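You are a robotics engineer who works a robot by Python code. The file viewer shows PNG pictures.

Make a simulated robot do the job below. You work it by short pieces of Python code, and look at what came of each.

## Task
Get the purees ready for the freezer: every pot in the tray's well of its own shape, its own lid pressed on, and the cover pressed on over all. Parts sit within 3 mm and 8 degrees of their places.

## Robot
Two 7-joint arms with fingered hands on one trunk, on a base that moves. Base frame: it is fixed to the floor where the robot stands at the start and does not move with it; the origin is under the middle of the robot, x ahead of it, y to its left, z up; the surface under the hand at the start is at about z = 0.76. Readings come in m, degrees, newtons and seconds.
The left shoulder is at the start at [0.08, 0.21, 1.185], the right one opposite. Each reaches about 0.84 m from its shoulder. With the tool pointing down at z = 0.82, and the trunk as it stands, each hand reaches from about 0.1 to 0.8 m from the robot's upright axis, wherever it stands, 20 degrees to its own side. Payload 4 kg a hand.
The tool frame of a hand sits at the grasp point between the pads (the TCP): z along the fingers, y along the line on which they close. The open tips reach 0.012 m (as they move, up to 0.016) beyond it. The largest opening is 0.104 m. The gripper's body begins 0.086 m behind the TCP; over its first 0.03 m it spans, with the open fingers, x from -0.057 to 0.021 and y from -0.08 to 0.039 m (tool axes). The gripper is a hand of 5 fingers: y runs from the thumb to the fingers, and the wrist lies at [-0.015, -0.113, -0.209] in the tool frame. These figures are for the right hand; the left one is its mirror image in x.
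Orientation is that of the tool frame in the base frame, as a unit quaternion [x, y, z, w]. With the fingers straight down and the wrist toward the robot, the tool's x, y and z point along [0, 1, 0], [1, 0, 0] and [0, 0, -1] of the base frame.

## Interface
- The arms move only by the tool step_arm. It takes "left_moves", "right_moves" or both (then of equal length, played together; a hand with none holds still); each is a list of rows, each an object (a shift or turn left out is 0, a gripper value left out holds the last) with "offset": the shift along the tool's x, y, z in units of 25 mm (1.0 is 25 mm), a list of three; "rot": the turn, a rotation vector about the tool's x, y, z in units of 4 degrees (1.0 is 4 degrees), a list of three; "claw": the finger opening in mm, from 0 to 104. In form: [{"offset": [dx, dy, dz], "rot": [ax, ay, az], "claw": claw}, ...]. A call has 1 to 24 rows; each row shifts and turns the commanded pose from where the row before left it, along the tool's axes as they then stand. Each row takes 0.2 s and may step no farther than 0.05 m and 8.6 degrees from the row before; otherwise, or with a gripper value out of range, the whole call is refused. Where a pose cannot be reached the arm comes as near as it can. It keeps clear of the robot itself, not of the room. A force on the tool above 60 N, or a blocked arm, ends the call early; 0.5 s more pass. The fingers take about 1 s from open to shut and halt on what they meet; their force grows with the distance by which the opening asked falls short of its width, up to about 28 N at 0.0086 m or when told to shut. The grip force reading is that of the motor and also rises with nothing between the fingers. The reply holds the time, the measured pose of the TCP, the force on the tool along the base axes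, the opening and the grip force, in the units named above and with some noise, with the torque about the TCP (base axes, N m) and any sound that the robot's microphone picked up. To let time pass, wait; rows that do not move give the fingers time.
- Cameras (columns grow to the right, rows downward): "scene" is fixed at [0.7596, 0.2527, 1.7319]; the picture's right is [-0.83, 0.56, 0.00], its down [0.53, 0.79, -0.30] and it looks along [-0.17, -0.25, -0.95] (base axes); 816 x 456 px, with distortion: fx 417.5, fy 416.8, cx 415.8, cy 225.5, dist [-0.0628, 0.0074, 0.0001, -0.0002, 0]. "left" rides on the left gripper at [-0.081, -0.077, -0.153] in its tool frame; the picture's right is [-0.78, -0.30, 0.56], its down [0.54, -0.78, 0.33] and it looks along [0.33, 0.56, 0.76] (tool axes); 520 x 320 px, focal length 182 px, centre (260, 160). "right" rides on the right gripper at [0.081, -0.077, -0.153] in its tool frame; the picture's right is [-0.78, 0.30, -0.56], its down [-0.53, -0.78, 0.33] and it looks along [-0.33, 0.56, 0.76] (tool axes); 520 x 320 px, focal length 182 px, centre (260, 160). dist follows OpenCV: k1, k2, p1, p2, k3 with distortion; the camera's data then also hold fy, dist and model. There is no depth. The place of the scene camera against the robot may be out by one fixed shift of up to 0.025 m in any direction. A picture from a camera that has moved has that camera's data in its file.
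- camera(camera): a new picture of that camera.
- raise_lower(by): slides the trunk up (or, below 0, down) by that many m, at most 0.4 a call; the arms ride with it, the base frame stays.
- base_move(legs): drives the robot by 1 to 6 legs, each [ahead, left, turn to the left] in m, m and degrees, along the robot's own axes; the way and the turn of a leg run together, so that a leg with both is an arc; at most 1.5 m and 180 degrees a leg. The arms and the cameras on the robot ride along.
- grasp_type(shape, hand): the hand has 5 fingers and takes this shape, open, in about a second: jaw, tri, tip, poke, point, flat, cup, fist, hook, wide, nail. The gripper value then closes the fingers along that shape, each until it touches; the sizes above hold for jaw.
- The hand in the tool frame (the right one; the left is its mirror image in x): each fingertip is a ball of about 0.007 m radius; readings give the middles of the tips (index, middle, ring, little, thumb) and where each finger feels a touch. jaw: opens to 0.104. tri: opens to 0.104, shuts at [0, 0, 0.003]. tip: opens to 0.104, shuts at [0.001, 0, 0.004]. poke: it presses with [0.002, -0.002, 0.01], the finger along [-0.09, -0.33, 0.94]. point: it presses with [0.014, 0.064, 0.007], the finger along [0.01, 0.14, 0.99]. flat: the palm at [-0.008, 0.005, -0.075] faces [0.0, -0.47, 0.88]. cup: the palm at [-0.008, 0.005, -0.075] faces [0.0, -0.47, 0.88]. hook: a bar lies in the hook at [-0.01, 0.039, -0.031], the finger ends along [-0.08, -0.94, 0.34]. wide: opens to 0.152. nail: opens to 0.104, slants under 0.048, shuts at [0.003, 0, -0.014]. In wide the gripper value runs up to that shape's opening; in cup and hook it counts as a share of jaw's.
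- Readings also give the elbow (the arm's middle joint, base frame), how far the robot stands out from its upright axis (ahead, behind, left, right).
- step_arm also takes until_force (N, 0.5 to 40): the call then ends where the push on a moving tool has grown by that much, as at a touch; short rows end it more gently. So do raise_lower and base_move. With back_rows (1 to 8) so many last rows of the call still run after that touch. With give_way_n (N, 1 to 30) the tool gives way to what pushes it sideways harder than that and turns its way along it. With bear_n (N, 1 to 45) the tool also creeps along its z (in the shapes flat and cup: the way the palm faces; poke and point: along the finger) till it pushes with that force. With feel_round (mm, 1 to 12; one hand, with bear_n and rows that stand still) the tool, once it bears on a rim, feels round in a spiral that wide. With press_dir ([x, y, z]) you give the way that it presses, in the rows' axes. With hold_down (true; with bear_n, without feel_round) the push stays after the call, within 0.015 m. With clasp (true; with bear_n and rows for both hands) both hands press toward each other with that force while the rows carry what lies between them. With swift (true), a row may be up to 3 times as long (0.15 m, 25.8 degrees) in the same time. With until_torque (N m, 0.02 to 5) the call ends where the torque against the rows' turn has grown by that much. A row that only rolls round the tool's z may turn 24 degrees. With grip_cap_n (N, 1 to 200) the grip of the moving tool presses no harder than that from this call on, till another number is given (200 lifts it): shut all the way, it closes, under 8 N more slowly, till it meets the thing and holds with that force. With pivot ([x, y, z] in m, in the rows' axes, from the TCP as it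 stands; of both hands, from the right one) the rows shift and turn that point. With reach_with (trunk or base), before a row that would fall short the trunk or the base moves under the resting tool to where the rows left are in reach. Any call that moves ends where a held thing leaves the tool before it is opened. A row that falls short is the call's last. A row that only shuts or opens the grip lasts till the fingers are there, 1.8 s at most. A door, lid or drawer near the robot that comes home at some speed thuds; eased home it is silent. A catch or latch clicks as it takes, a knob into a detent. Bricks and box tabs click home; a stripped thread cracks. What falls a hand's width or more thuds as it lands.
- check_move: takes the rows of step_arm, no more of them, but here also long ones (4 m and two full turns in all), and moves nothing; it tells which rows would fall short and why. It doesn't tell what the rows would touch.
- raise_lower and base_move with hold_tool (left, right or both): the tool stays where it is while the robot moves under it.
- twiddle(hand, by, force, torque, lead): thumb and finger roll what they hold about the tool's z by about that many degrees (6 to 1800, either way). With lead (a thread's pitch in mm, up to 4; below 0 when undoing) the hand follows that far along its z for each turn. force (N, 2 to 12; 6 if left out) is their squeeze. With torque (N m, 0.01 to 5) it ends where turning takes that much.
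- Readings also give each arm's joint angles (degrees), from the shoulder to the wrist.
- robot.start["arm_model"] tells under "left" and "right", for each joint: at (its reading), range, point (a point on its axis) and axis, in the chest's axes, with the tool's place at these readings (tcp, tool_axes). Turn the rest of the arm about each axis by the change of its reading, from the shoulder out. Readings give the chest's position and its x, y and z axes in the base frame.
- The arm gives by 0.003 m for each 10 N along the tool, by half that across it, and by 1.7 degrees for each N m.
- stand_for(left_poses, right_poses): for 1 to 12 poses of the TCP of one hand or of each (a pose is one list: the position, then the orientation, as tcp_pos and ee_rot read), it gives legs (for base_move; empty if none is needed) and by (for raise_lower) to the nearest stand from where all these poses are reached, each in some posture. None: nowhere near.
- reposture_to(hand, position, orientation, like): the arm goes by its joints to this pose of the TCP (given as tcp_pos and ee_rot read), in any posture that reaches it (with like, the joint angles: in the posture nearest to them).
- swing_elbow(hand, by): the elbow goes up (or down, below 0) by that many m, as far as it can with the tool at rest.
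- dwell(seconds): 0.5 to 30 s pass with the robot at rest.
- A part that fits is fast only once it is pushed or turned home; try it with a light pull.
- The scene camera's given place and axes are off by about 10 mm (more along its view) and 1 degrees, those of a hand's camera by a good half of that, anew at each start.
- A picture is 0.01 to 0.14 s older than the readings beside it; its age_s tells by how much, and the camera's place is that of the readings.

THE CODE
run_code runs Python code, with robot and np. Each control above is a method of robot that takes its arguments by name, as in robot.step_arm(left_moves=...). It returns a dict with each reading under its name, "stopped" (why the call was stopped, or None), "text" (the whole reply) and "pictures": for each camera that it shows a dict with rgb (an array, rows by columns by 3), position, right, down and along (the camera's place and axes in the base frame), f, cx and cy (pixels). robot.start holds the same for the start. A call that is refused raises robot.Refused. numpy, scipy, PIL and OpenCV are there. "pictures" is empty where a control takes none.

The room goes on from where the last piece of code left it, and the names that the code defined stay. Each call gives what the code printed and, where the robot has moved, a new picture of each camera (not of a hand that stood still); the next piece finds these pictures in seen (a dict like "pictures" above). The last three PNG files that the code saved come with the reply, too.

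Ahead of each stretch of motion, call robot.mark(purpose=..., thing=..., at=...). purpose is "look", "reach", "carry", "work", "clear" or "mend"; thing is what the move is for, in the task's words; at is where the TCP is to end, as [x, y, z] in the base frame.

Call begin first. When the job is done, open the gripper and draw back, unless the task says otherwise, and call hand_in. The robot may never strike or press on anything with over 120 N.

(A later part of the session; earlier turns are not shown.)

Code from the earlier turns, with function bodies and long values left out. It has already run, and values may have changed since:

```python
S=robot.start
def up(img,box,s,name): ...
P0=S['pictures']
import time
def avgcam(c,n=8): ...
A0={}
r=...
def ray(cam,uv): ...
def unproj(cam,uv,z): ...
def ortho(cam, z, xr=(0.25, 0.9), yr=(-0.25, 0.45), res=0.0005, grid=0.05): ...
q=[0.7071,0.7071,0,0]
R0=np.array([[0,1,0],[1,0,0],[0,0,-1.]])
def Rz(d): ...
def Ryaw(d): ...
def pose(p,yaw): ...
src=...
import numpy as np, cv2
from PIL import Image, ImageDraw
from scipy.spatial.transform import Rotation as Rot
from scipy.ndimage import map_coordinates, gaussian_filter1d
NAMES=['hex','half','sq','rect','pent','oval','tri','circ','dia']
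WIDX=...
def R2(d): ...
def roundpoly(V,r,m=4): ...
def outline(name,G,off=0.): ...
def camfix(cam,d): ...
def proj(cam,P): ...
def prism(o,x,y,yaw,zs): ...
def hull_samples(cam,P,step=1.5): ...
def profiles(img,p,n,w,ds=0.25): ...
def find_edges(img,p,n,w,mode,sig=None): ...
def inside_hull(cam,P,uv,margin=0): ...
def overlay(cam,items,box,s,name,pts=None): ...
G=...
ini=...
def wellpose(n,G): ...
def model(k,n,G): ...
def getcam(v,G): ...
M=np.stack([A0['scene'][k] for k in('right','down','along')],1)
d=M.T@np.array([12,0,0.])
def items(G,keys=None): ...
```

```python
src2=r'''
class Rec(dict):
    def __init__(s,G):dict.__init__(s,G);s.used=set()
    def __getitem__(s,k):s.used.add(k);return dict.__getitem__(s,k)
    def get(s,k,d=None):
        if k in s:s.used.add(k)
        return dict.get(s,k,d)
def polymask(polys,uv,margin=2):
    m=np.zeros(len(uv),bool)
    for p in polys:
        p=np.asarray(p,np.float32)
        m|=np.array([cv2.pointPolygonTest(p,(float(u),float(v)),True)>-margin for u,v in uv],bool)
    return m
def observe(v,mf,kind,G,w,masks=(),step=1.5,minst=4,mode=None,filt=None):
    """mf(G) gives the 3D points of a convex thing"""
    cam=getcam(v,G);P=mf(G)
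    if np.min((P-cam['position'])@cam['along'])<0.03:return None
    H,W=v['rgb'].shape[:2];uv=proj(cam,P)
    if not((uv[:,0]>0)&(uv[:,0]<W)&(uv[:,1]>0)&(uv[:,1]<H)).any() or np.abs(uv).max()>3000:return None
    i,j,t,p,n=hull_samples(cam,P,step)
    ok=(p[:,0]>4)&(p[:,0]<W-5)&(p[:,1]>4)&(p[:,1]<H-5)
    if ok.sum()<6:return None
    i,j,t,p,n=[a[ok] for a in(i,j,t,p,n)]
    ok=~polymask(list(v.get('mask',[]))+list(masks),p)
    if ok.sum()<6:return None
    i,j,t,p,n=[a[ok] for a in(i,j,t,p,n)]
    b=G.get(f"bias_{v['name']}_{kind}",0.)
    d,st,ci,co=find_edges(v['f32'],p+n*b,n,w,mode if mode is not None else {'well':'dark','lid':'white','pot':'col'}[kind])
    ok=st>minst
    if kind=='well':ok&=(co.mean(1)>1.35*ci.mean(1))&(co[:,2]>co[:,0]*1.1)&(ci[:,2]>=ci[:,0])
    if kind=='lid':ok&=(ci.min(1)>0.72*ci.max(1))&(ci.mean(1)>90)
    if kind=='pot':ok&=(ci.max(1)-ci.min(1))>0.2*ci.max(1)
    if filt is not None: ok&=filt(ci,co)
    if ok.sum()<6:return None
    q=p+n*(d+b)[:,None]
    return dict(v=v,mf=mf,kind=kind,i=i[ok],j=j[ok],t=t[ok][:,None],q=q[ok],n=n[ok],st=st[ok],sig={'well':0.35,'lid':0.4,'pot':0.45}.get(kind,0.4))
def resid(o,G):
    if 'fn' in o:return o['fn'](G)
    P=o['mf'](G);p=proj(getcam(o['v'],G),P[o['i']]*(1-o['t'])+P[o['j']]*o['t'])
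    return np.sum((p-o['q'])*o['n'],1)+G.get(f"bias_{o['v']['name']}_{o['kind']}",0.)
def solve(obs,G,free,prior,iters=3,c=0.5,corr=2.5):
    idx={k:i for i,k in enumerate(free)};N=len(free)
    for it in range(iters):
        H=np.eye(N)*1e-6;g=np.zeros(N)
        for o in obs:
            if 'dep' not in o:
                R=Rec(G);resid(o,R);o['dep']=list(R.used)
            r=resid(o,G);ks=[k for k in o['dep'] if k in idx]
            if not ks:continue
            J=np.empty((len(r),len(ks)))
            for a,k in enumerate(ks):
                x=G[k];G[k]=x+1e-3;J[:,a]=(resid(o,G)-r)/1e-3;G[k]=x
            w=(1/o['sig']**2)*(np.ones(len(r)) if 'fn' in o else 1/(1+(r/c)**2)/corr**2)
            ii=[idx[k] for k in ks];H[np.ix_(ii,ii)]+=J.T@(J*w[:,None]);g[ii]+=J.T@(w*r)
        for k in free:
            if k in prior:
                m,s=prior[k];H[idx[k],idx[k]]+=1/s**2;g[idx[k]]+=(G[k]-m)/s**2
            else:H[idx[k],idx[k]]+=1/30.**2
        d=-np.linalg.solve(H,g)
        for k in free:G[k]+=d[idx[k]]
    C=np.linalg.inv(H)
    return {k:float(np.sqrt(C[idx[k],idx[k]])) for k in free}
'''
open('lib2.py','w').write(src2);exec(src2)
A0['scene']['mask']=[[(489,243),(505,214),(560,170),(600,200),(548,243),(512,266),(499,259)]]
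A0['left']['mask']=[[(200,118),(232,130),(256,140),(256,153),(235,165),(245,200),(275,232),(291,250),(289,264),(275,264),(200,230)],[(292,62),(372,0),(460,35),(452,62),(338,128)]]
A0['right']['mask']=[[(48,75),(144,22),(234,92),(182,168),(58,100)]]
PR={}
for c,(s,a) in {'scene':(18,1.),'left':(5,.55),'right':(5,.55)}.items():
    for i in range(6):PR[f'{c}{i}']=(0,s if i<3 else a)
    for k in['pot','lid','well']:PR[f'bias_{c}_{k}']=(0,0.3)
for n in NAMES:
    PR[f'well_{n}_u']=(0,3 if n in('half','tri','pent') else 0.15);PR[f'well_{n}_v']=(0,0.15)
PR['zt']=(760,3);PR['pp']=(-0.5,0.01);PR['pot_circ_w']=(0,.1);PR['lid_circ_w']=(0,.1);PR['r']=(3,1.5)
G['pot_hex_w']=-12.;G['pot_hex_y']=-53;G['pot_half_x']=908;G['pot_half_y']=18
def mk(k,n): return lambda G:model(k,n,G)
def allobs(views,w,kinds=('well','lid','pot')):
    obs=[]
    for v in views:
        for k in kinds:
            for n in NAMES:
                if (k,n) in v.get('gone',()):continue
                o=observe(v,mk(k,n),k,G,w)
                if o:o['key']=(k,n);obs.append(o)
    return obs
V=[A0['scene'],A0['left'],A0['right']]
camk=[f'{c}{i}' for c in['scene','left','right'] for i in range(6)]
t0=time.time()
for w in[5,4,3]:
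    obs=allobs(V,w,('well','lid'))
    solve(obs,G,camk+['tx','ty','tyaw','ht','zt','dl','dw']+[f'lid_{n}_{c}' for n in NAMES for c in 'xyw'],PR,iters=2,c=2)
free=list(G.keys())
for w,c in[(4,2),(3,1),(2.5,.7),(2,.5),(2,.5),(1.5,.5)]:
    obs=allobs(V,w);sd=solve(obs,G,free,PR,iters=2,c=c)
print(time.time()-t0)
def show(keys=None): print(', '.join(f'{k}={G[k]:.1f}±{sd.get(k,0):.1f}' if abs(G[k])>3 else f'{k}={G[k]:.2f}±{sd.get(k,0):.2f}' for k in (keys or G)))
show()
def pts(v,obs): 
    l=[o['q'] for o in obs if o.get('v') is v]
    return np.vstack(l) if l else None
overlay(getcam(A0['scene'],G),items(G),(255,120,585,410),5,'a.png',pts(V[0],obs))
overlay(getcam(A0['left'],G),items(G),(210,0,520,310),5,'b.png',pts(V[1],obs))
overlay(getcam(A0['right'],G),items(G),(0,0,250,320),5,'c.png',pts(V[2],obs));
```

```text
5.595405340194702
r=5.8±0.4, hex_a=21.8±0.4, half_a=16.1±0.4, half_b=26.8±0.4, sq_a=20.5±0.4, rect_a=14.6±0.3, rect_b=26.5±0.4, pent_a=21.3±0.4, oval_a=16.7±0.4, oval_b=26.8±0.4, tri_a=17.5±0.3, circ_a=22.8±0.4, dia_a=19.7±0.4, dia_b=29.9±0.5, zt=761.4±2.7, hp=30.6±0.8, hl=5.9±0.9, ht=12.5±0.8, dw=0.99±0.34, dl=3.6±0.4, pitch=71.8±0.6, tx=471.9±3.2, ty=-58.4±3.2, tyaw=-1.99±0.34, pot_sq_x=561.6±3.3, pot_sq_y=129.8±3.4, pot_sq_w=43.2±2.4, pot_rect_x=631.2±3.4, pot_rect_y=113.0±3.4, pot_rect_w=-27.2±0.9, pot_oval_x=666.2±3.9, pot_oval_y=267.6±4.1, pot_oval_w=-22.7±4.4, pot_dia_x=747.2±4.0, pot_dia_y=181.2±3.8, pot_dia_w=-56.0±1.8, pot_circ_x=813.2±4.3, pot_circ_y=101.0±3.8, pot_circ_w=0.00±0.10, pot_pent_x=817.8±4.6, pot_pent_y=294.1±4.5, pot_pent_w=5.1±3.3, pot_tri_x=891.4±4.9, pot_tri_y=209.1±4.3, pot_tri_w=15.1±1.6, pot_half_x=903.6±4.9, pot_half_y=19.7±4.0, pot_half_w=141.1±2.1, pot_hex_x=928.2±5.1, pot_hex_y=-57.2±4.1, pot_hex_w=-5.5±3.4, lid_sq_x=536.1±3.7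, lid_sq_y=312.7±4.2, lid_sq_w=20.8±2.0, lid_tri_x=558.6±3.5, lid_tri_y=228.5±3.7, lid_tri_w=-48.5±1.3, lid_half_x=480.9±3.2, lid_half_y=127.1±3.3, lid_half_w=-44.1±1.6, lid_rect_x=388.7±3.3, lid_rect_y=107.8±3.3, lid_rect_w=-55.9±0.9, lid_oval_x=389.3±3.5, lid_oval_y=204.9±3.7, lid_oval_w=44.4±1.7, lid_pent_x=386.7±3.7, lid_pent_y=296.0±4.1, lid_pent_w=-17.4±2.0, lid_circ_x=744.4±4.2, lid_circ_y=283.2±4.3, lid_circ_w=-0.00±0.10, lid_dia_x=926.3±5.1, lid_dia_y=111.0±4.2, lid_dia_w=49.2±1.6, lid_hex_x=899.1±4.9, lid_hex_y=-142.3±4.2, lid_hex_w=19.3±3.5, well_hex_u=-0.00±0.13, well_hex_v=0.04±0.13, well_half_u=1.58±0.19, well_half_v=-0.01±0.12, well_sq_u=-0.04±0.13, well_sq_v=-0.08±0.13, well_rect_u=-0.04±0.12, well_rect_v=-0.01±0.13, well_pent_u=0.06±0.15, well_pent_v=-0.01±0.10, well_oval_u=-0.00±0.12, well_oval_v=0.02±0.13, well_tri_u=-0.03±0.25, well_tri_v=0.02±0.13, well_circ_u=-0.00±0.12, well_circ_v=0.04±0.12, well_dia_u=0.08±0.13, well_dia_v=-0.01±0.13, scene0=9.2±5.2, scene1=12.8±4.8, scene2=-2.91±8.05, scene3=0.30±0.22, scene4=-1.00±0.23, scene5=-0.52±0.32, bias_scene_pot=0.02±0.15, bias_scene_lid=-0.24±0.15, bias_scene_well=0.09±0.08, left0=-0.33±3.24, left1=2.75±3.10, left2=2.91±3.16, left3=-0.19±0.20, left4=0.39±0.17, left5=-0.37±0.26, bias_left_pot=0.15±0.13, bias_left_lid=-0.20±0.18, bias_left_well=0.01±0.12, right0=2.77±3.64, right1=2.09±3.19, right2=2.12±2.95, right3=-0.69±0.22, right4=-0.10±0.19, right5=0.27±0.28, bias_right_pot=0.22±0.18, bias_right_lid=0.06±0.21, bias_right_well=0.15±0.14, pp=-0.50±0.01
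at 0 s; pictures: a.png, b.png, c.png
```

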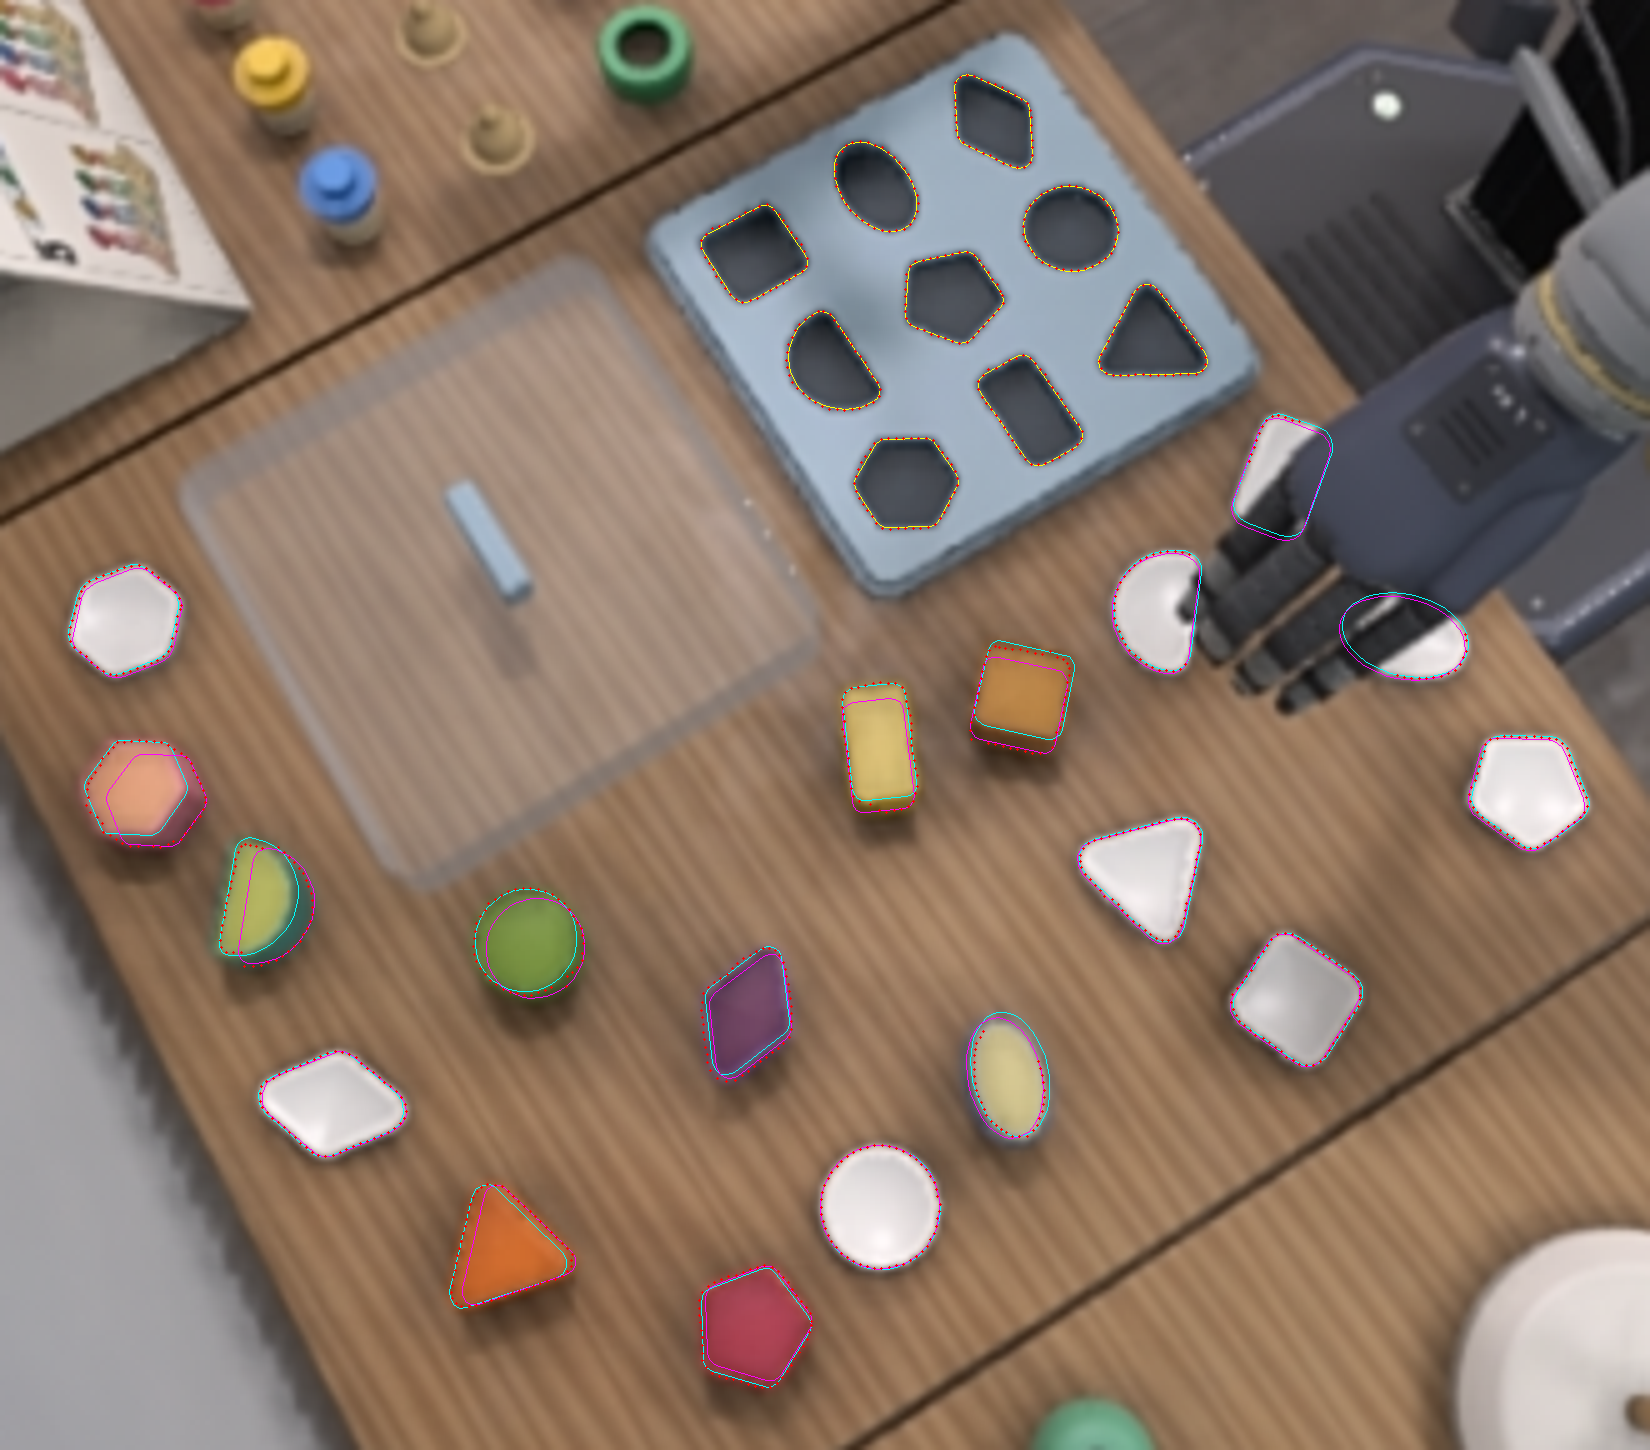

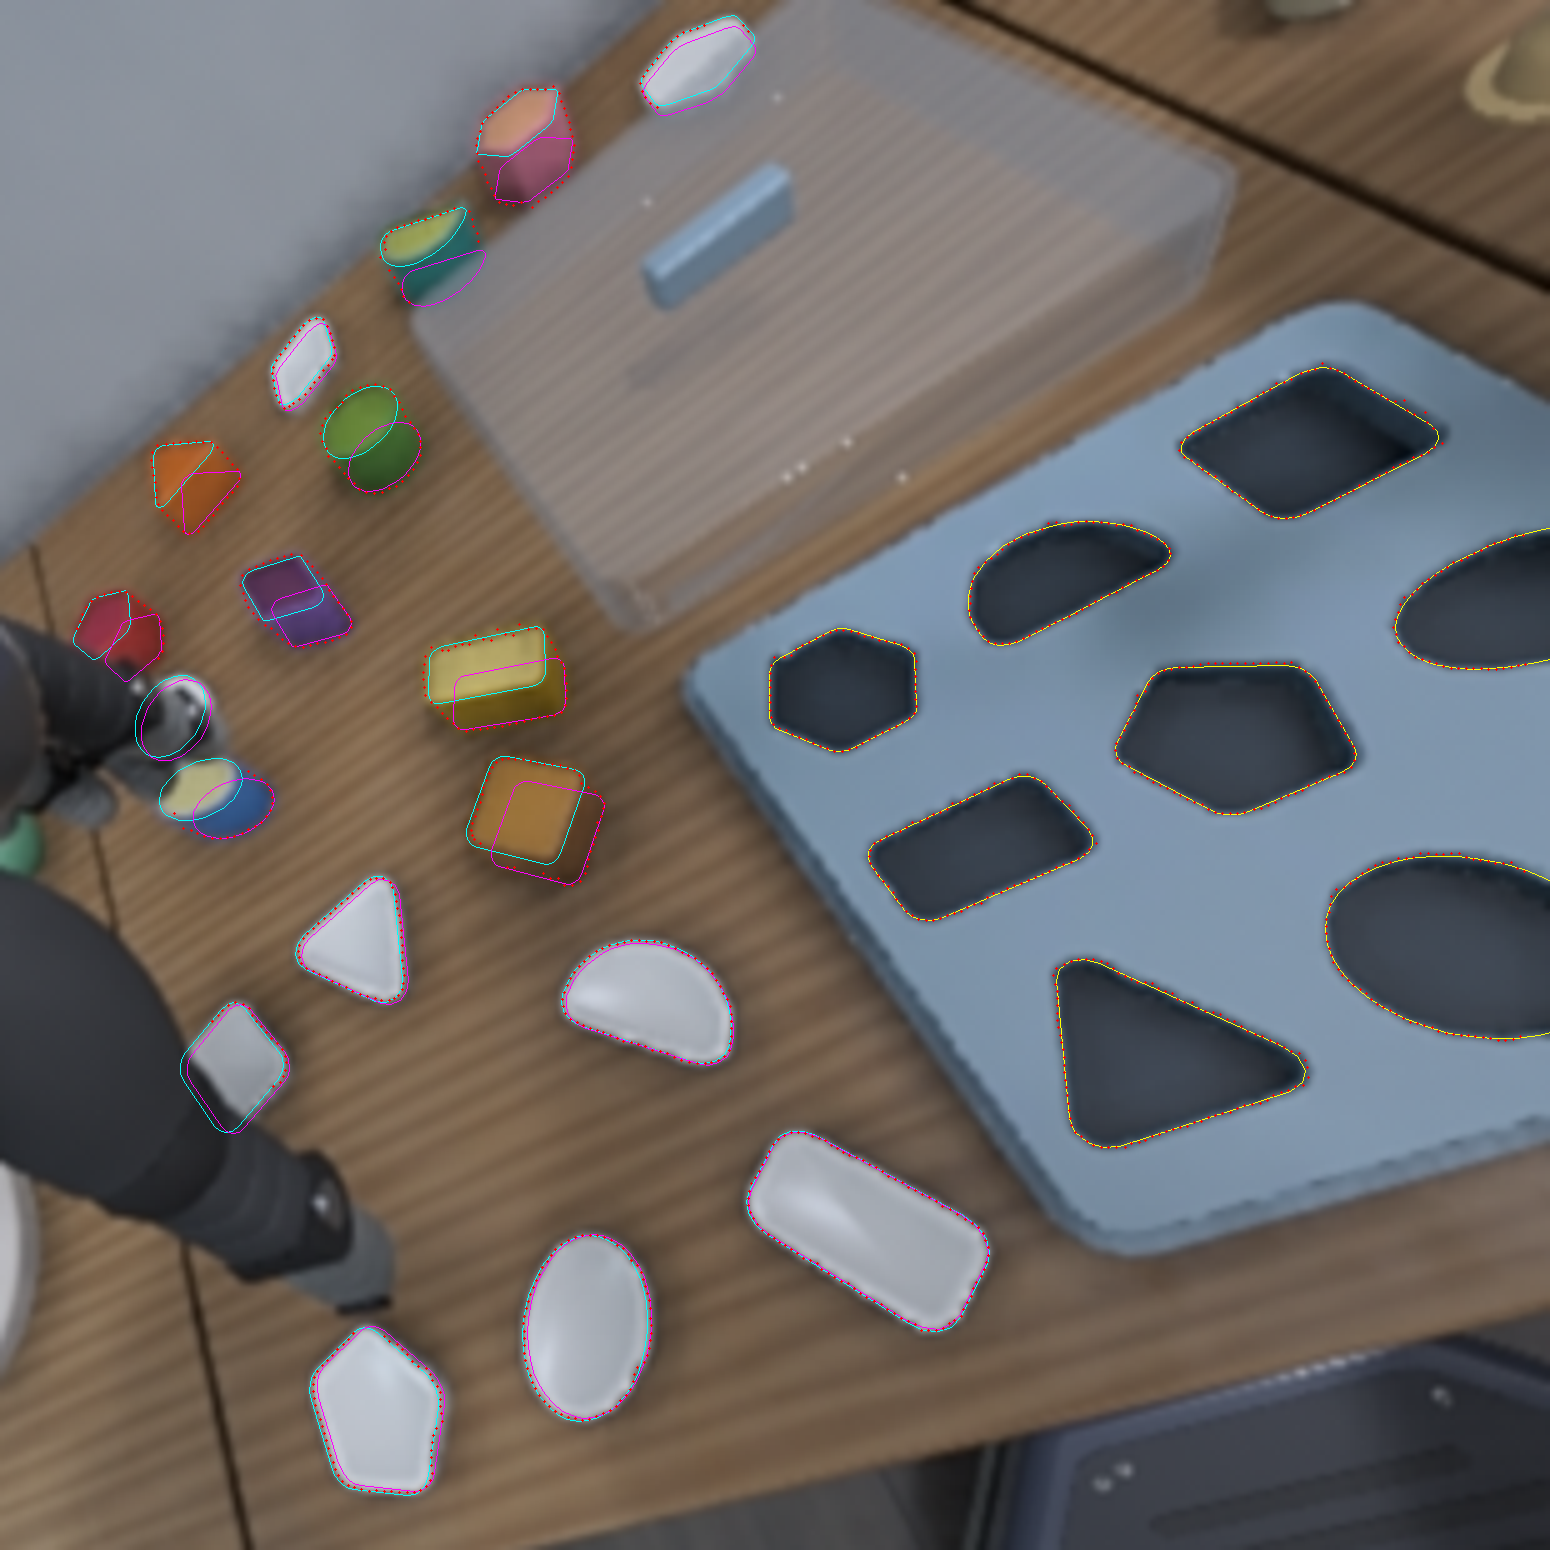

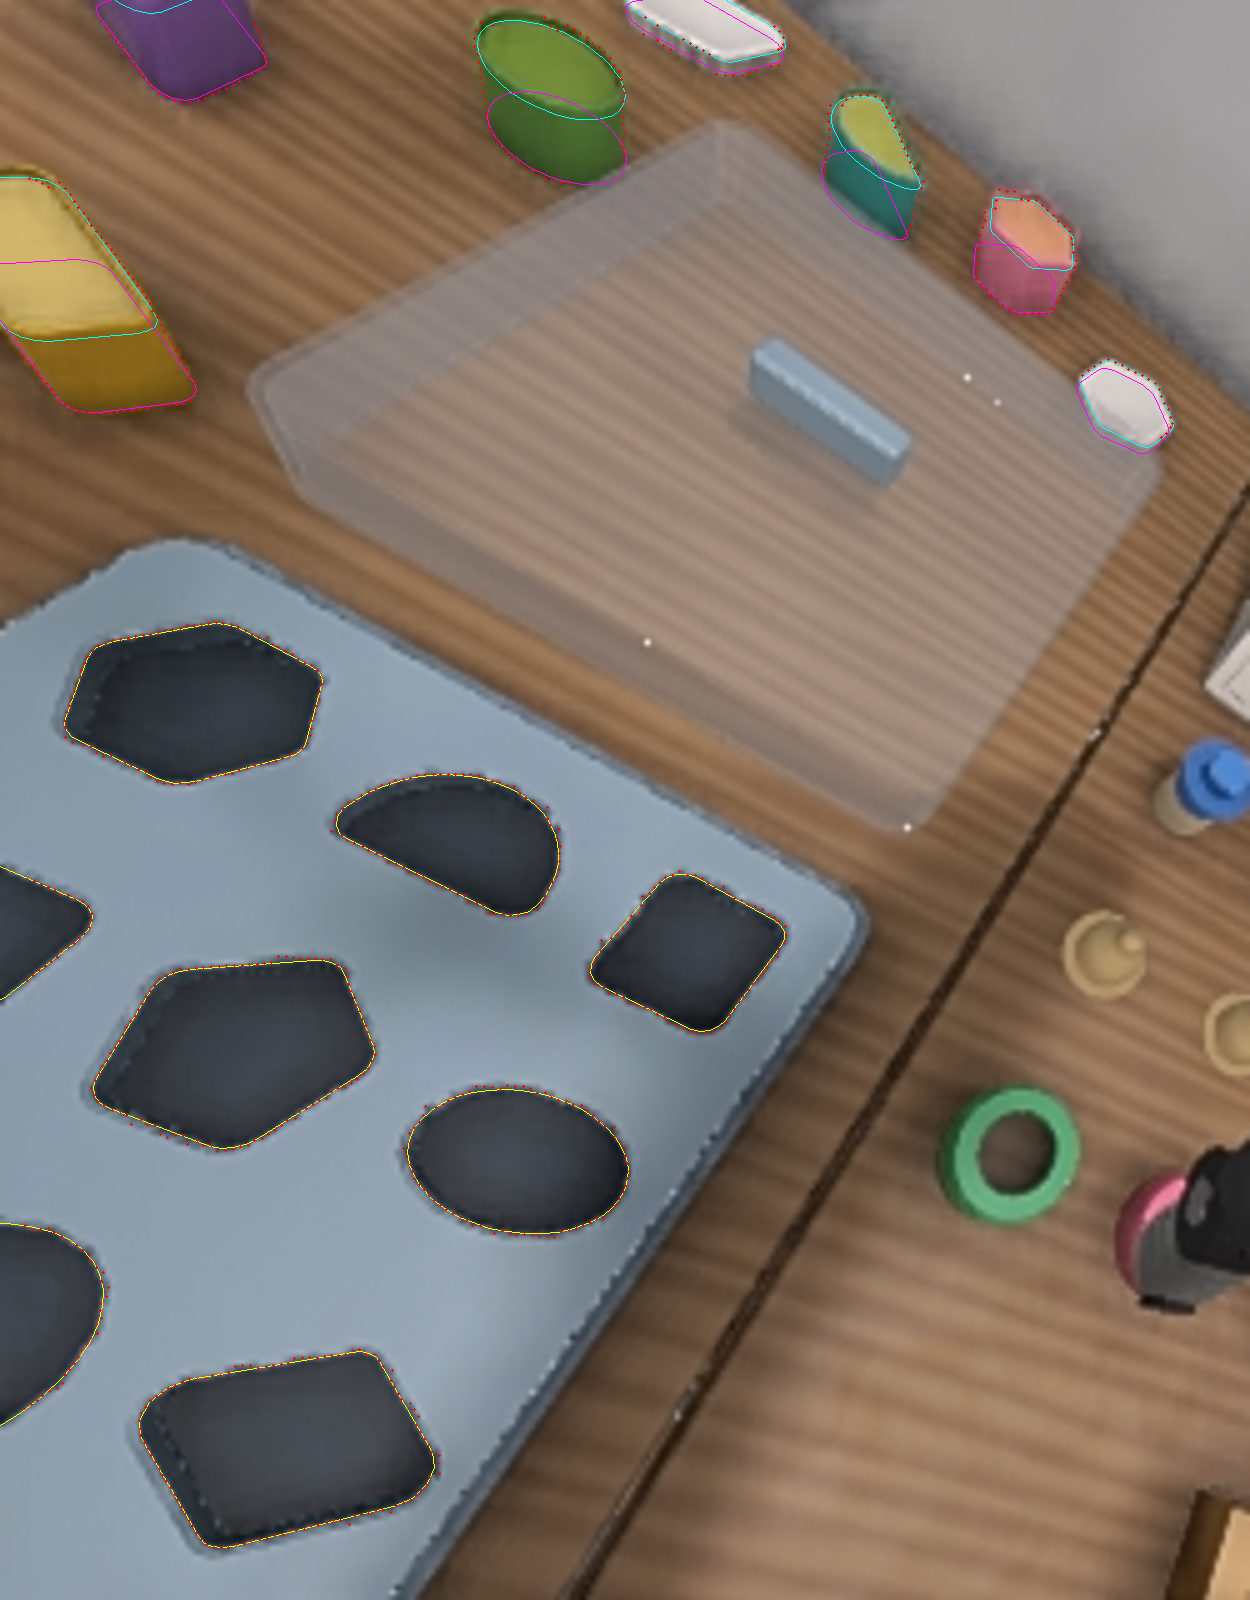

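```python
sc=getcam(A0['scene'],G)
b=unproj(sc,[584,402.5],0.775);print('post base',b)
zs=np.arange(0.8,1.3,0.005);uv=proj(sc,np.c_[np.full(len(zs),b[0]),np.full(len(zs),b[1]),zs]);k=np.argmin(np.linalg.norm(uv-[640,415],axis=1));print('post top',zs[k],uv[k])
print('card',unproj(sc,[303,182],0.76),'table back',unproj(sc,[[240,232],[355,455]],0.76),'front',unproj(sc,[[459,112],[596,298]],0.76))
print('base corners',unproj(sc,[[528,130],[492,152],[605,220],[565,250]],0.2))
AM=S['arm_model']['left'];PT=np.array(AM['point']);AX=np.array(AM['axis']);AX/=np.linalg.norm(AX,axis=1)[:,None];Q0=np.array(AM['at']);RNG=np.array(AM['range'])
TA=np.array(AM['tool_axes']).T
def fk(q):
    R=np.eye(3);t=np.zeros(3);pts=[];axs=[]
    for i in range(7):
        pts.append(R@PT[i]+t);axs.append(R@AX[i])
        Ri=Rot.from_rotvec(AX[i]*np.radians(q[i]-Q0[i])).as_matrix()
        t=t+R@(PT[i]-Ri@PT[i]);R=R@Ri
    return R@np.array(AM['tcp'])+t,R@TA,np.array(pts),np.array(axs)
def ik(q,p,R,n=30,qb=None,kb=0.):
    q=np.array(q,float)
    for it in range(n):
        pp,RR,pts,axs=fk(q)
        e=np.r_[p-pp,0.3*Rot.from_matrix(R@RR.T).as_rotvec()]
        J=np.vstack([np.cross(axs,pp-pts).T,0.3*axs.T])
        free=np.ones(7)
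        for rep in range(2):
            Jf=J*free;Ji=Jf.T@np.linalg.inv(Jf@Jf.T+1e-4*np.eye(6));dq=np.degrees(Ji@e)
            if qb is not None and it<3:dq+=kb*(np.eye(7)-Ji@Jf)@((qb-q)*free)
            hit=(q+dq<RNG[:,0])|(q+dq>RNG[:,1])
            if not hit.any():break
            free[hit]=0
        dq*=min(1,10/max(np.abs(dq).max(),1e-9));q=np.clip(q+dq,RNG[:,0],RNG[:,1])
        if np.linalg.norm(e)<2e-4 and it>=3:break
    return q,np.linalg.norm(e),pts
def simseq(stand,seq,q=None,zc=1.185,kb=0.05):
    c=np.array([stand[0],stand[1],zc]);Rb=Rz(stand[2]);q=Q0.copy() if q is None else q
    pp,RR,_,_=fk(q);p0=Rb@pp+c;y0=stand[2]
    for name,p,yaw in seq:
        worst=0;p=np.array(p)
        for s in np.linspace(0,1,13)[1:]:
            q,e,pts=ik(q,Rb.T@(p0+(p-p0)*s-c),Rb.T@Ryaw(y0+(yaw-y0)*s),qb=Q0,kb=kb);worst=max(worst,e)
        p0,y0=p,yaw
        print(f'{name:10s} err {e*1e3:5.1f} worst {worst*1e3:5.1f} q',np.round(q).astype(int),'elbow',np.round(Rb@pts[3]+c,2),'wrist(chest)',np.round(pts[5],2))
def P3(k,n,z=0.785): return [G[f'{k}_{n}_x']/1e3,G[f'{k}_{n}_y']/1e3,z]
def W3(n,z=0.79): x,y,_=wellpose(n,G);return [x/1e3,y/1e3,z]
seq=[]
for n,yp,yw in[('sq',-47,-2),('rect',-27,-2),('oval',-23,-2),('dia',-24,30),('circ',-30,-30),('pent',5,-2),('tri',15,-2),('hex',-5,-2),('half',-39,-182)]:
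    seq+=[('pot '+n,P3('pot',n),yp),('well '+n,W3(n),yw)]
for st in[(0.15,0.075,-35)]:
    print(st);simseq(st,seq)
```

```text
post base [0.51909045 0.53796734 0.775     ]
post top 1.0150000000000001 [639.12800508 416.62017757]
card [ 0.77315927 -0.25647577  0.76      ] table back [[ 0.969      -0.22594136  0.76      ]
 [ 0.98528376  0.3558633   0.76      ]] front [[ 0.32394403 -0.20373679  0.76      ]
 [ 0.34546803  0.38123596  0.76      ]]
base corners [[-0.11753434 -0.24572218  0.2       ]
 [ 0.07032328 -0.24618722  0.2       ]
 [-0.12223186  0.23463615  0.2       ]
 [ 0.086466    0.24051279  0.2       ]]
(0.15, 0.075, -35)
pot sq     err   0.1 worst   0.1 q [ 15 -23  20 123  33 -74 -45] elbow [0.21 0.24 0.92] wrist(chest) [ 0.2   0.32 -0.19]
well sq    err   0.0 worst   0.1 q [-18  15 -24  94 -30 -96  69] elbow [0.38 0.16 0.89] wrist(chest) [ 0.34  0.01 -0.19]
pot rect   err   0.1 worst   0.1 q [  8 -12  17 117  14 -70 -16] elbow [0.26 0.23 0.9 ] wrist(chest) [ 0.26  0.31 -0.19]
well rect  err   0.1 worst   0.1 q [-10 -21 -27 122 -43 -87  63] elbow [0.25 0.3  0.91] wrist(chest) [ 0.2   0.09 -0.19]
pot oval   err   0.1 worst   0.1 q [ 13   1  50 107  27 -83 -49] elbow [0.32 0.19 0.89] wrist(chest) [ 0.2   0.44 -0.19]
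well oval  err   0.0 worst   0.1 q [ -23   12  -33   97  -31 -104   79] elbow [0.37 0.17 0.89] wrist(chest) [ 0.28 -0.03 -0.19]
pot dia    err   0.0 worst   0.0 q [ 22  12  23  96  16 -76 -34] elbow [0.37 0.19 0.89] wrist(chest) [ 0.31  0.42 -0.19]
well dia   err   0.1 worst   0.1 q [ -92   27   43   84  -56 -114  100] elbow [0.25 0.11 0.91] wrist(chest) [ 0.26 -0.12 -0.19]
pot circ   err   0.0 worst   0.2 q [ 12  26  26  80   9 -72 -34] elbow [0.44 0.15 0.91] wrist(chest) [ 0.41  0.41 -0.19]
well circ  err   0.1 worst   0.1 q [-22 -18 -33 120 -40 -83  54] elbow [0.28 0.3  0.9 ] wrist(chest) [ 0.17  0.04 -0.19]
pot pent   err   0.0 worst   0.1 q [ 27  25  32  82  -1 -68 -20] elbow [0.44 0.18 0.91] wrist(chest) [ 0.32  0.5  -0.19]
well pent  err   0.1 worst   0.1 q [-20  -3 -28 111 -38 -99  71] elbow [0.32 0.24 0.89] wrist(chest) [ 0.24  0.03 -0.19]
pot tri    err   0.0 worst   0.1 q [ 25  35  15  65 -16 -63  12] elbow [0.49 0.17 0.93] wrist(chest) [ 0.45  0.46 -0.19]
well tri   err   0.1 worst   0.1 q [-18 -25 -37 122 -52 -95  77] elbow [0.26 0.32 0.92] wrist(chest) [ 0.14  0.05 -0.19]
pot hex    err   0.2 worst   0.2 q [  9  56   1  29 -17 -51  27] elbow [0.55 0.1  1.  ] wrist(chest) [ 0.61  0.29 -0.19]
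well hex   err   0.1 worst   0.1 q [-12 -13 -11 118 -32 -84  53] elbow [0.28 0.27 0.9 ] wrist(chest) [ 0.26  0.13 -0.19]
pot half   err   0.1 worst   0.1 q [ 20  46   9  46  14 -60 -35] elbow [0.53 0.15 0.96] wrist(chest) [ 0.54  0.41 -0.19]
well half  err   0.1 worst   0.1 q [  23   40  -51   70   64 -114 -113] elbow [0.52 0.18 0.95] wrist(chest) [ 0.5   0.16 -0.19]
at 0 s; pictures: none, as the robot has not moved
```

```python
LOG=[]
def rd(r):
    LOG.append({k:v for k,v in r.items() if k!='pictures'});return r
robot.mark(purpose='reach',thing='rectangular pot',at=[0.631,0.113,0.785])
r=rd(robot.grasp_type(shape='tri',hand='left'));print(r['text'])
th=np.radians(-35);Vm=np.sin(th)/th*np.eye(2)+(1-np.cos(th))/th*np.array([[0,-1],[1,0]])
al=np.linalg.solve(Vm,[0.15,0.075]);print(al)
r=rd(robot.base_move(legs=[[float(al[0]),float(al[1]),-35.0]]));print(r['text'])
for k,v in r['pictures'].items():print(k,v['position'],v['along'],v['age_s'])
```

```text
t: 0.9
left_tcp_pos: [0.4703, 0.172, 0.9885]
left_ee_rot: [0.707, 0.707, 0.0, -0.001]
left_force: [0.1, 0.7, -0.6]
left_torque: [-0.01, 0.0, 0.01]
left_gripper_width: 0.1018
left_gripper_force: 0.1
left_shape: tri
left_fingertips: [[-0.0095, 0.0576, 0.0034], [0.008, 0.0583, 0.0035], [0.0253, -0.0065, -0.0518], [0.0364, -0.009, -0.0557], [-0.0001, -0.0596, 0.002]]
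left_joint angles: [-3.8, 34.1, -1.3, 117.9, -2.6, -115.0, 3.2]
left_elbow: [0.232, 0.2024, 0.9251]
right_tcp_pos: [0.5504, -0.2401, 0.9899]
right_ee_rot: [0.707, 0.707, -0.001, -0.001]
right_force: [-0.2, -0.7, 0.5]
right_torque: [0.0, -0.01, 0.0]
right_gripper_width: 0.1036
right_gripper_force: 0.0
right_shape: jaw
right_fingertips: [[0.0066, 0.058, 0.0023], [-0.0103, 0.0594, 0.0036], [-0.0285, 0.0586, 0.0002], [-0.0432, 0.0571, -0.0188], [-0.0007, -0.0599, 0.0021]]
right_joint angles: [8.2, 42.6, -1.0, 99.6, 5.2, -105.2, -4.1]
right_elbow: [0.2652, -0.2364, 0.9498]
trunk travel left (down, up): [-0.56, 0.28]
robot x, y, heading: [-0.0026, -0.0001, -0.0]
stands out: [0.626, 0.27, 0.278, 0.303]
chest position: [0.003, -0.0012, 1.1847]
chest axes: [[1.0, 0.0, -0.0026], [0.0, 1.0, 0.0002], [0.0026, -0.0002, 1.0]]
[0.12239883 0.11846803]
t: 3.1
left_tcp_pos: [0.6306, -0.053, 0.9893]
left_ee_rot: [0.888, 0.46, 0.001, 0.0]
left_force: [-0.3, 0.7, -0.9]
left_torque: [-0.02, 0.02, 0.01]
left_gripper_width: 0.1018
left_gripper_force: 0.0
left_shape: tri
left_fingertips: [[-0.0095, 0.0576, 0.0034], [0.008, 0.0583, 0.0035], [0.0248, -0.007, -0.0553], [0.0374, -0.009, -0.0613], [-0.0007, -0.0605, 0.0018]]
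left_joint angles: [-3.8, 34.1, -1.3, 118.0, -2.6, -115.1, 3.2]
left_elbow: [0.4546, 0.1075, 0.924]
right_tcp_pos: [0.459, -0.4366, 0.9882]
right_ee_rot: [0.887, 0.461, 0.0, -0.002]
right_force: [0.3, -0.7, -0.7]
right_torque: [-0.01, 0.0, 0.0]
right_gripper_width: 0.1036
right_gripper_force: 0.0
right_shape: jaw
right_fingertips: [[0.0066, 0.058, 0.0023], [-0.0103, 0.0594, 0.0036], [-0.0285, 0.0586, 0.0002], [-0.0432, 0.0571, -0.0188], [-0.0007, -0.0599, 0.0021]]
right_joint angles: [8.2, 42.5, -1.0, 99.7, 5.3, -105.3, -4.2]
right_elbow: [0.2311, -0.2726, 0.9489]
trunk travel left (down, up): [-0.56, 0.28]
robot x, y, heading: [0.1507, 0.079, -35.3]
stands out: [0.624, 0.27, 0.278, 0.304]
chest position: [0.1506, 0.074, 1.1852]
chest axes: [[0.818, -0.5752, -0.0017], [0.5752, 0.818, 0.0005], [0.0011, -0.0014, 1.0]]
at 3 s; pictures: scene, right, left
```

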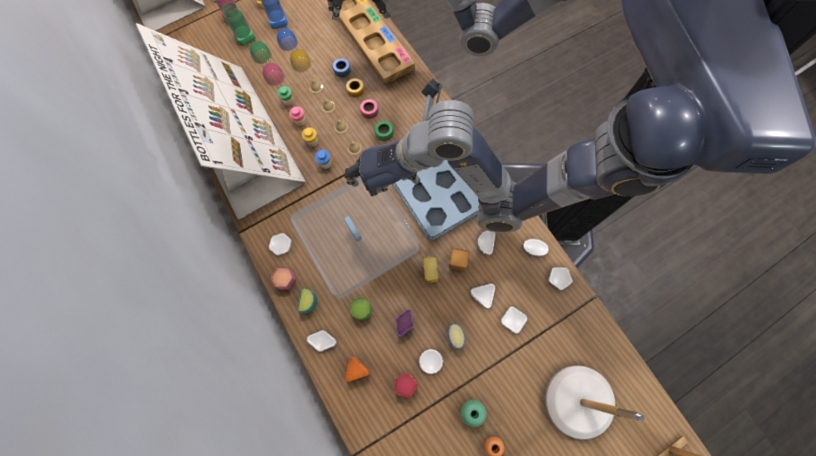

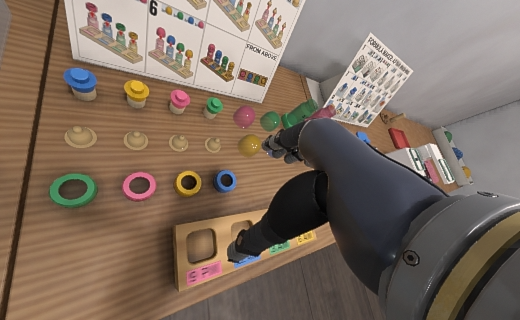

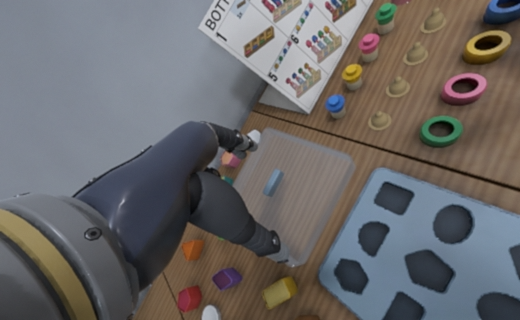

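```python
def tcp(r,h='left'): return np.array(r[h+'_tcp_pos']),Rot.from_quat(r[h+'_ee_rot']).as_matrix()
def snap(c='left',n=4):
    d,_=avgcam(c,n);d['name']=c;d['read']=LOG[-1];return d
def camintool(v):
    p,R=tcp(v['read']);M=np.stack([v['right'],v['down'],v['along']],1)
    return R.T@(v['position']-p),R.T@M
A0['left']['read']={k:v for k,v in S.items() if k!='pictures'}
L1=snap()
for v in[A0['left'],L1]:
    a,b=camintool(v);print(np.round(a*1e3,1),np.round(b.T,4).tolist(),v['position'],v['age_s'])
print(seen['left']['position'],LOG[-1]['left_tcp_pos'],LOG[-1]['left_ee_rot'],list(LOG[-1].keys()))
overlay(getcam(L1,G),items(G),(150,100,520,320),4,'a.png');
```

```text
[ -82.3  -77.5 -154.3] [[-0.7768, -0.2956, 0.556], [0.534, -0.777, 0.3332], [0.3336, 0.5558, 0.7615]] [0.3932 0.0898 1.1428] 0.034
[ -81.8  -75.8 -154. ] [[-0.7767, -0.2951, 0.5566], [0.5335, -0.7779, 0.332], [0.335, 0.5548, 0.7615]] [ 0.5212 -0.0762  1.1431] 0.024
[ 0.5212 -0.0762  1.1431] [0.6306, -0.053, 0.9893] [0.888, 0.46, 0.001, 0.0] ['stopped', 'text', 't', 'left_tcp_pos', 'left_ee_rot', 'left_force', 'left_torque', 'left_gripper_width', 'left_gripper_force', 'left_shape', 'left_fingertips', 'left_joint angles', 'left_elbow', 'right_tcp_pos', 'right_ee_rot', 'right_force', 'right_torque', 'right_gripper_width', 'right_gripper_force', 'right_shape', 'right_fingertips', 'right_joint angles', 'right_elbow', 'trunk travel left (down, up)', 'robot x, y, heading', 'stands out', 'chest position', 'chest axes']
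at 3 s; pictures: a.png
```

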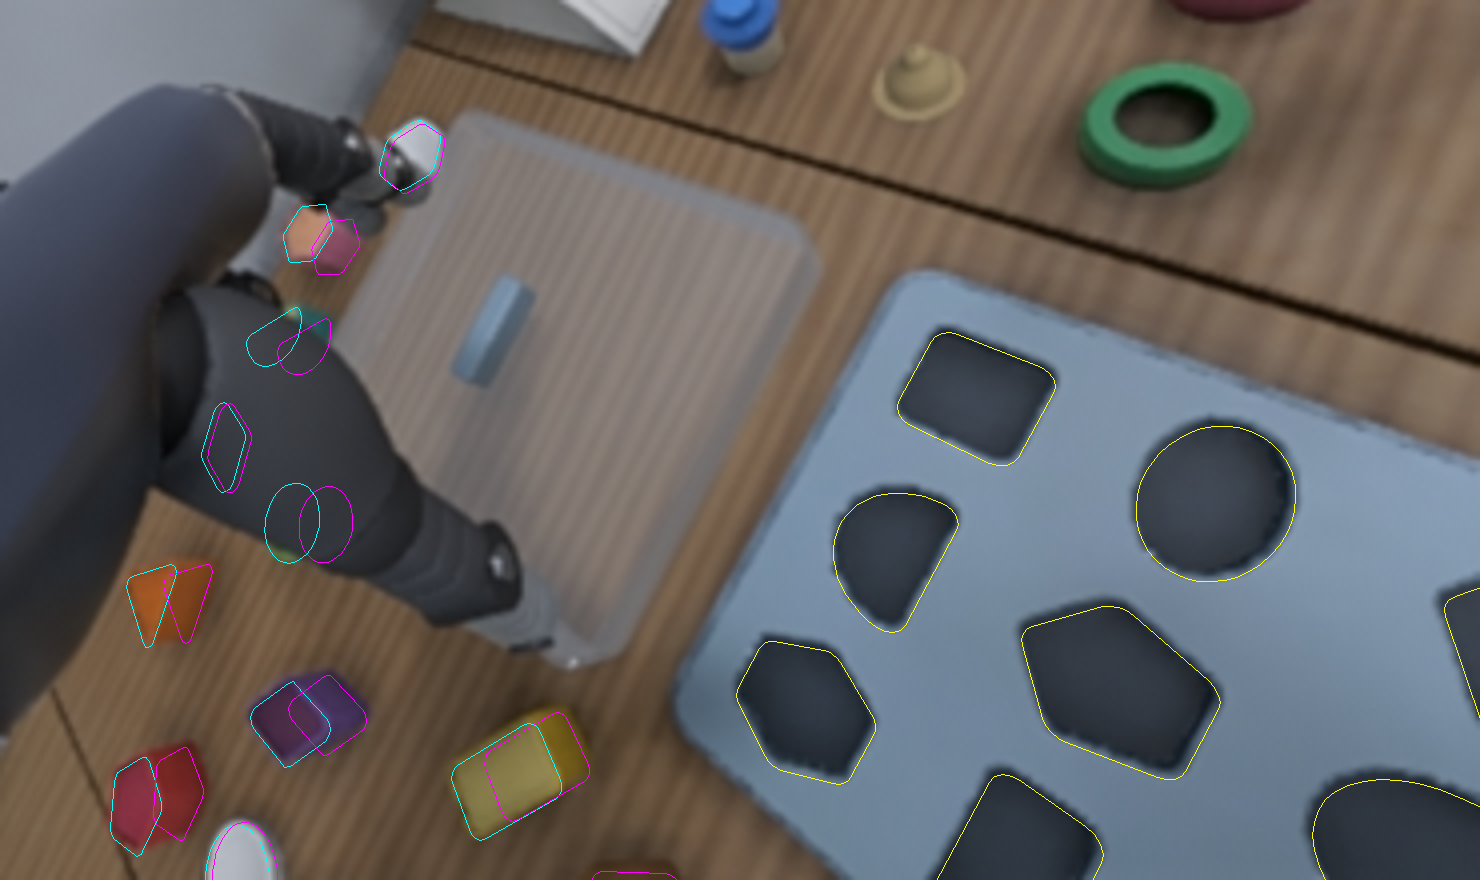

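```python
src3=r'''
def yawof(R): 
    return float(np.degrees(np.arctan2(R[1,1],R[0,1])))
def wrap(a,m=360): return (a+m/2)%m-m/2
def curve(pts,blend):
    """pts: rows x,y,z,yaw ; corners rounded by blend (m)"""
    pts=np.asarray(pts,float);out=[pts[0]]
    ln=lambda a,b:max(np.linalg.norm((b-a)[:3]),1e-9)
    for i in range(1,len(pts)-1):
        a,b,c=pts[i-1:i+2];bl=blend[i-1] if np.ndim(blend) else blend
        s=b+(a-b)*min(bl/ln(a,b),0.5 if i>1 else 0.9);e=b+(c-b)*min(bl/ln(b,c),0.5 if i<len(pts)-2 else 0.9)
        for t in np.linspace(0,1,12):out.append((1-t)**2*s+2*t*(1-t)*b+t*t*e)
    out.append(pts[-1]);return np.array(out)
def plan(start,way,v=0.2,w=38.,blend=0.03,acc=0.45,nmax=24):
    C=curve([start]+list(way),blend);d=np.diff(C,axis=0)
    dt=np.maximum(np.linalg.norm(d[:,:3],axis=1)/v,np.abs(d[:,3])/w)+1e-9;T=np.r_[0,np.cumsum(dt)];L=T[-1]
    ta=min(acc,np.sqrt(L*acc));N=int(min(nmax,max(1,np.ceil((L+ta)/0.2))));TT=N*0.2;ta=min(ta,TT/2)
    t=np.arange(1,N+1)*0.2;vv=L/(TT-ta)
    s=np.where(t<ta,0.5*vv*t*t/ta,np.where(t>TT-ta,L-0.5*vv*(TT-t)**2/ta,vv*(t-ta/2)));s[-1]=L
    return np.stack([np.interp(s,T,C[:,k]) for k in range(4)],1)
def torows(p,R,Q,claw=None,tilt=None):
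    rows=[];N=len(Q);R0_=R.copy();y0=yawof(R);t0=Rot.from_matrix(Ryaw(y0).T@R).as_rotvec()
    t1=np.zeros(3) if tilt is None else np.radians(tilt)
    for k,q in enumerate(Q):
        f=(k+1)/N;Rn=Ryaw(q[3])@Rot.from_rotvec(t0+(t1-t0)*f).as_matrix()
        row={'offset':[float(x) for x in R.T@(q[:3]-p)/0.025],'rot':[float(x) for x in np.degrees(Rot.from_matrix(R.T@Rn).as_rotvec())/4]}
        if claw is not None:
            c=claw[k] if np.ndim(claw) else claw
            if c is not None:row['claw']=float(c)
        rows.append(row);p,R=q[:3].copy(),Rn
    return rows,p,R
def brief(r,h='left'):
    p,R=tcp(r,h)
    print('t',r['t'],'tcp',np.round(p*1e3,1),'yaw %.1f'%yawof(R),'tilt',np.round(np.degrees(Rot.from_matrix(Ryaw(yawof(R)).T@R).as_rotvec())[:2],2),'F',r[h+'_force'],'T',r[h+'_torque'],'w',r[h+'_gripper_width'],'gf',r[h+'_gripper_force'],'stopped',r['stopped'])
    print('  tips',np.round(np.array(r[h+'_fingertips'])[[0,1,4]]*1e3,1).tolist(),'q',r[h+'_joint angles'],'elbow',r[h+'_elbow'],'chest z',r['chest position'][2])
    std=('t:','left_tcp','left_ee','left_force','left_torque','left_gripper','left_shape','left_fingertips','left_joint','left_elbow','right_','trunk travel','robot x','stands out','chest')
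    for l in r['text'].split('\n'):
        if not l.startswith(std):print('  >',l)
def go(way,claw=None,v=0.2,w=38.,blend=0.03,check=True,pre=(),post=(),tilt=None,acc=0.45,**kw):
    st=np.r_[CMD['p'],CMD['yaw']];Q=plan(st,way,v,w,blend,acc,nmax=24-len(pre)-len(post))
    if callable(claw):claw=claw(Q)
    rows,p,R=torows(CMD['p'],CMD['R'],Q,claw,tilt);rows=list(pre)+rows+list(post)
    if check:
        c=robot.check_move(left_moves=rows);CMD['chk']=c
        if 'short' in c['text'] and not c['text'].lower().startswith(('all','no row')):
            print('CHECK',c['text']);raise RuntimeError('would fall short')
    r=rd(robot.step_arm(left_moves=rows,**kw));CMD.update(p=p,R=R,yaw=float(Q[-1,3]));brief(r)
    print('  reading-cmd',np.round((tcp(r)[0]-p)*1e3,1),'rows',len(rows))
    return r
'''
open('lib3.py','w').write(src3);exec(src3)
p,R=tcp(LOG[-1]);CMD=dict(p=p,R=Ryaw(yawof(R)),yaw=yawof(R))
Q=plan(np.r_[p,CMD['yaw']],[[0.631,0.10,0.885,-27.2],[0.631,0.113,0.838,-27.2]]);print(np.round(Q,3))
rows,_,_=torows(p,CMD['R'],Q,56)
c=robot.check_move(left_moves=rows);print(c)
```

```text
[[ 6.3100e-01 -4.7000e-02  9.8500e-01 -3.4900e+01]
 [ 6.3100e-01 -2.8000e-02  9.7200e-01 -3.3908e+01]
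 [ 6.3100e-01  0.0000e+00  9.5300e-01 -3.2441e+01]
 [ 6.3100e-01  2.8000e-02  9.3400e-01 -3.0954e+01]
 [ 6.3100e-01  5.7000e-02  9.1400e-01 -2.9467e+01]
 [ 6.3100e-01  8.5000e-02  8.9400e-01 -2.8025e+01]
 [ 6.3100e-01  1.0400e-01  8.6700e-01 -2.7254e+01]
 [ 6.3100e-01  1.1100e-01  8.4500e-01 -2.7200e+01]
 [ 6.3100e-01  1.1300e-01  8.3800e-01 -2.7200e+01]]
{'stopped': None, 'text': 'every row is in reach\nleft fingertips at the last pose, as now bent (base frame): [[0.679, 0.079, 0.835], [0.688, 0.094, 0.834], [0.637, 0.138, 0.893], [0.641, 0.15, 0.9], [0.578, 0.14, 0.836]]', 'every row is in reach': '', 'left fingertips at the last pose, as now bent (base frame)': [[0.679, 0.079, 0.835], [0.688, 0.094, 0.834], [0.637, 0.138, 0.893], [0.641, 0.15, 0.9], [0.578, 0.14, 0.836]], 'pictures': {}}
at 3 s; pictures: scene
```

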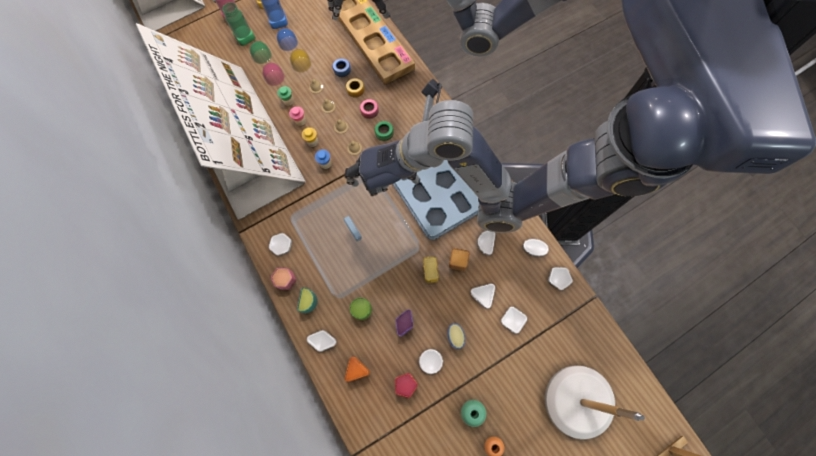

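```python
src3=src3.replace("""if 'short' in c['text'] and not c['text'].lower().startswith(('all','no row')):""","""if not c['text'].startswith('every row is in reach'):""")
open('lib3.py','w').write(src3);exec(src3)
robot.mark(purpose='reach',thing='rectangular pot',at=[0.631,0.113,0.79])
r=go([[0.631,0.10,0.885,-27.2],[0.631,0.113,0.838,-27.2]],claw=50)
L2=snap();a,b=camintool(L2);print(np.round(a*1e3,1))
overlay(getcam(L2,G),items(G),(0,0,520,320),3,'a.png');
```

```text
t 5.9 tcp [632.3 112.8 838.1] yaw -27.1 tilt [ 0.41 -0.02] F [-0.1, 0.4, 1.0] T [0.01, 0.05, 0.02] w 0.0493 gf 0.0 stopped None
  tips [[-9.3, 32.3, 4.4], [8.0, 32.0, 3.7], [-0.1, -33.4, 2.7]] q [14.1, -5.9, 13.4, 124.3, 12.7, -83.4, -16.5] elbow [0.2848, 0.2153, 0.8861] chest z 1.1843
  > left joints allow a turn about the tool's z of: [60.0, -80.0]
  reading-cmd [ 1.3 -0.2  0.1] rows 9
[ -81.6  -76.7 -155.5]
at 6 s; pictures: scene, left, a.png
```

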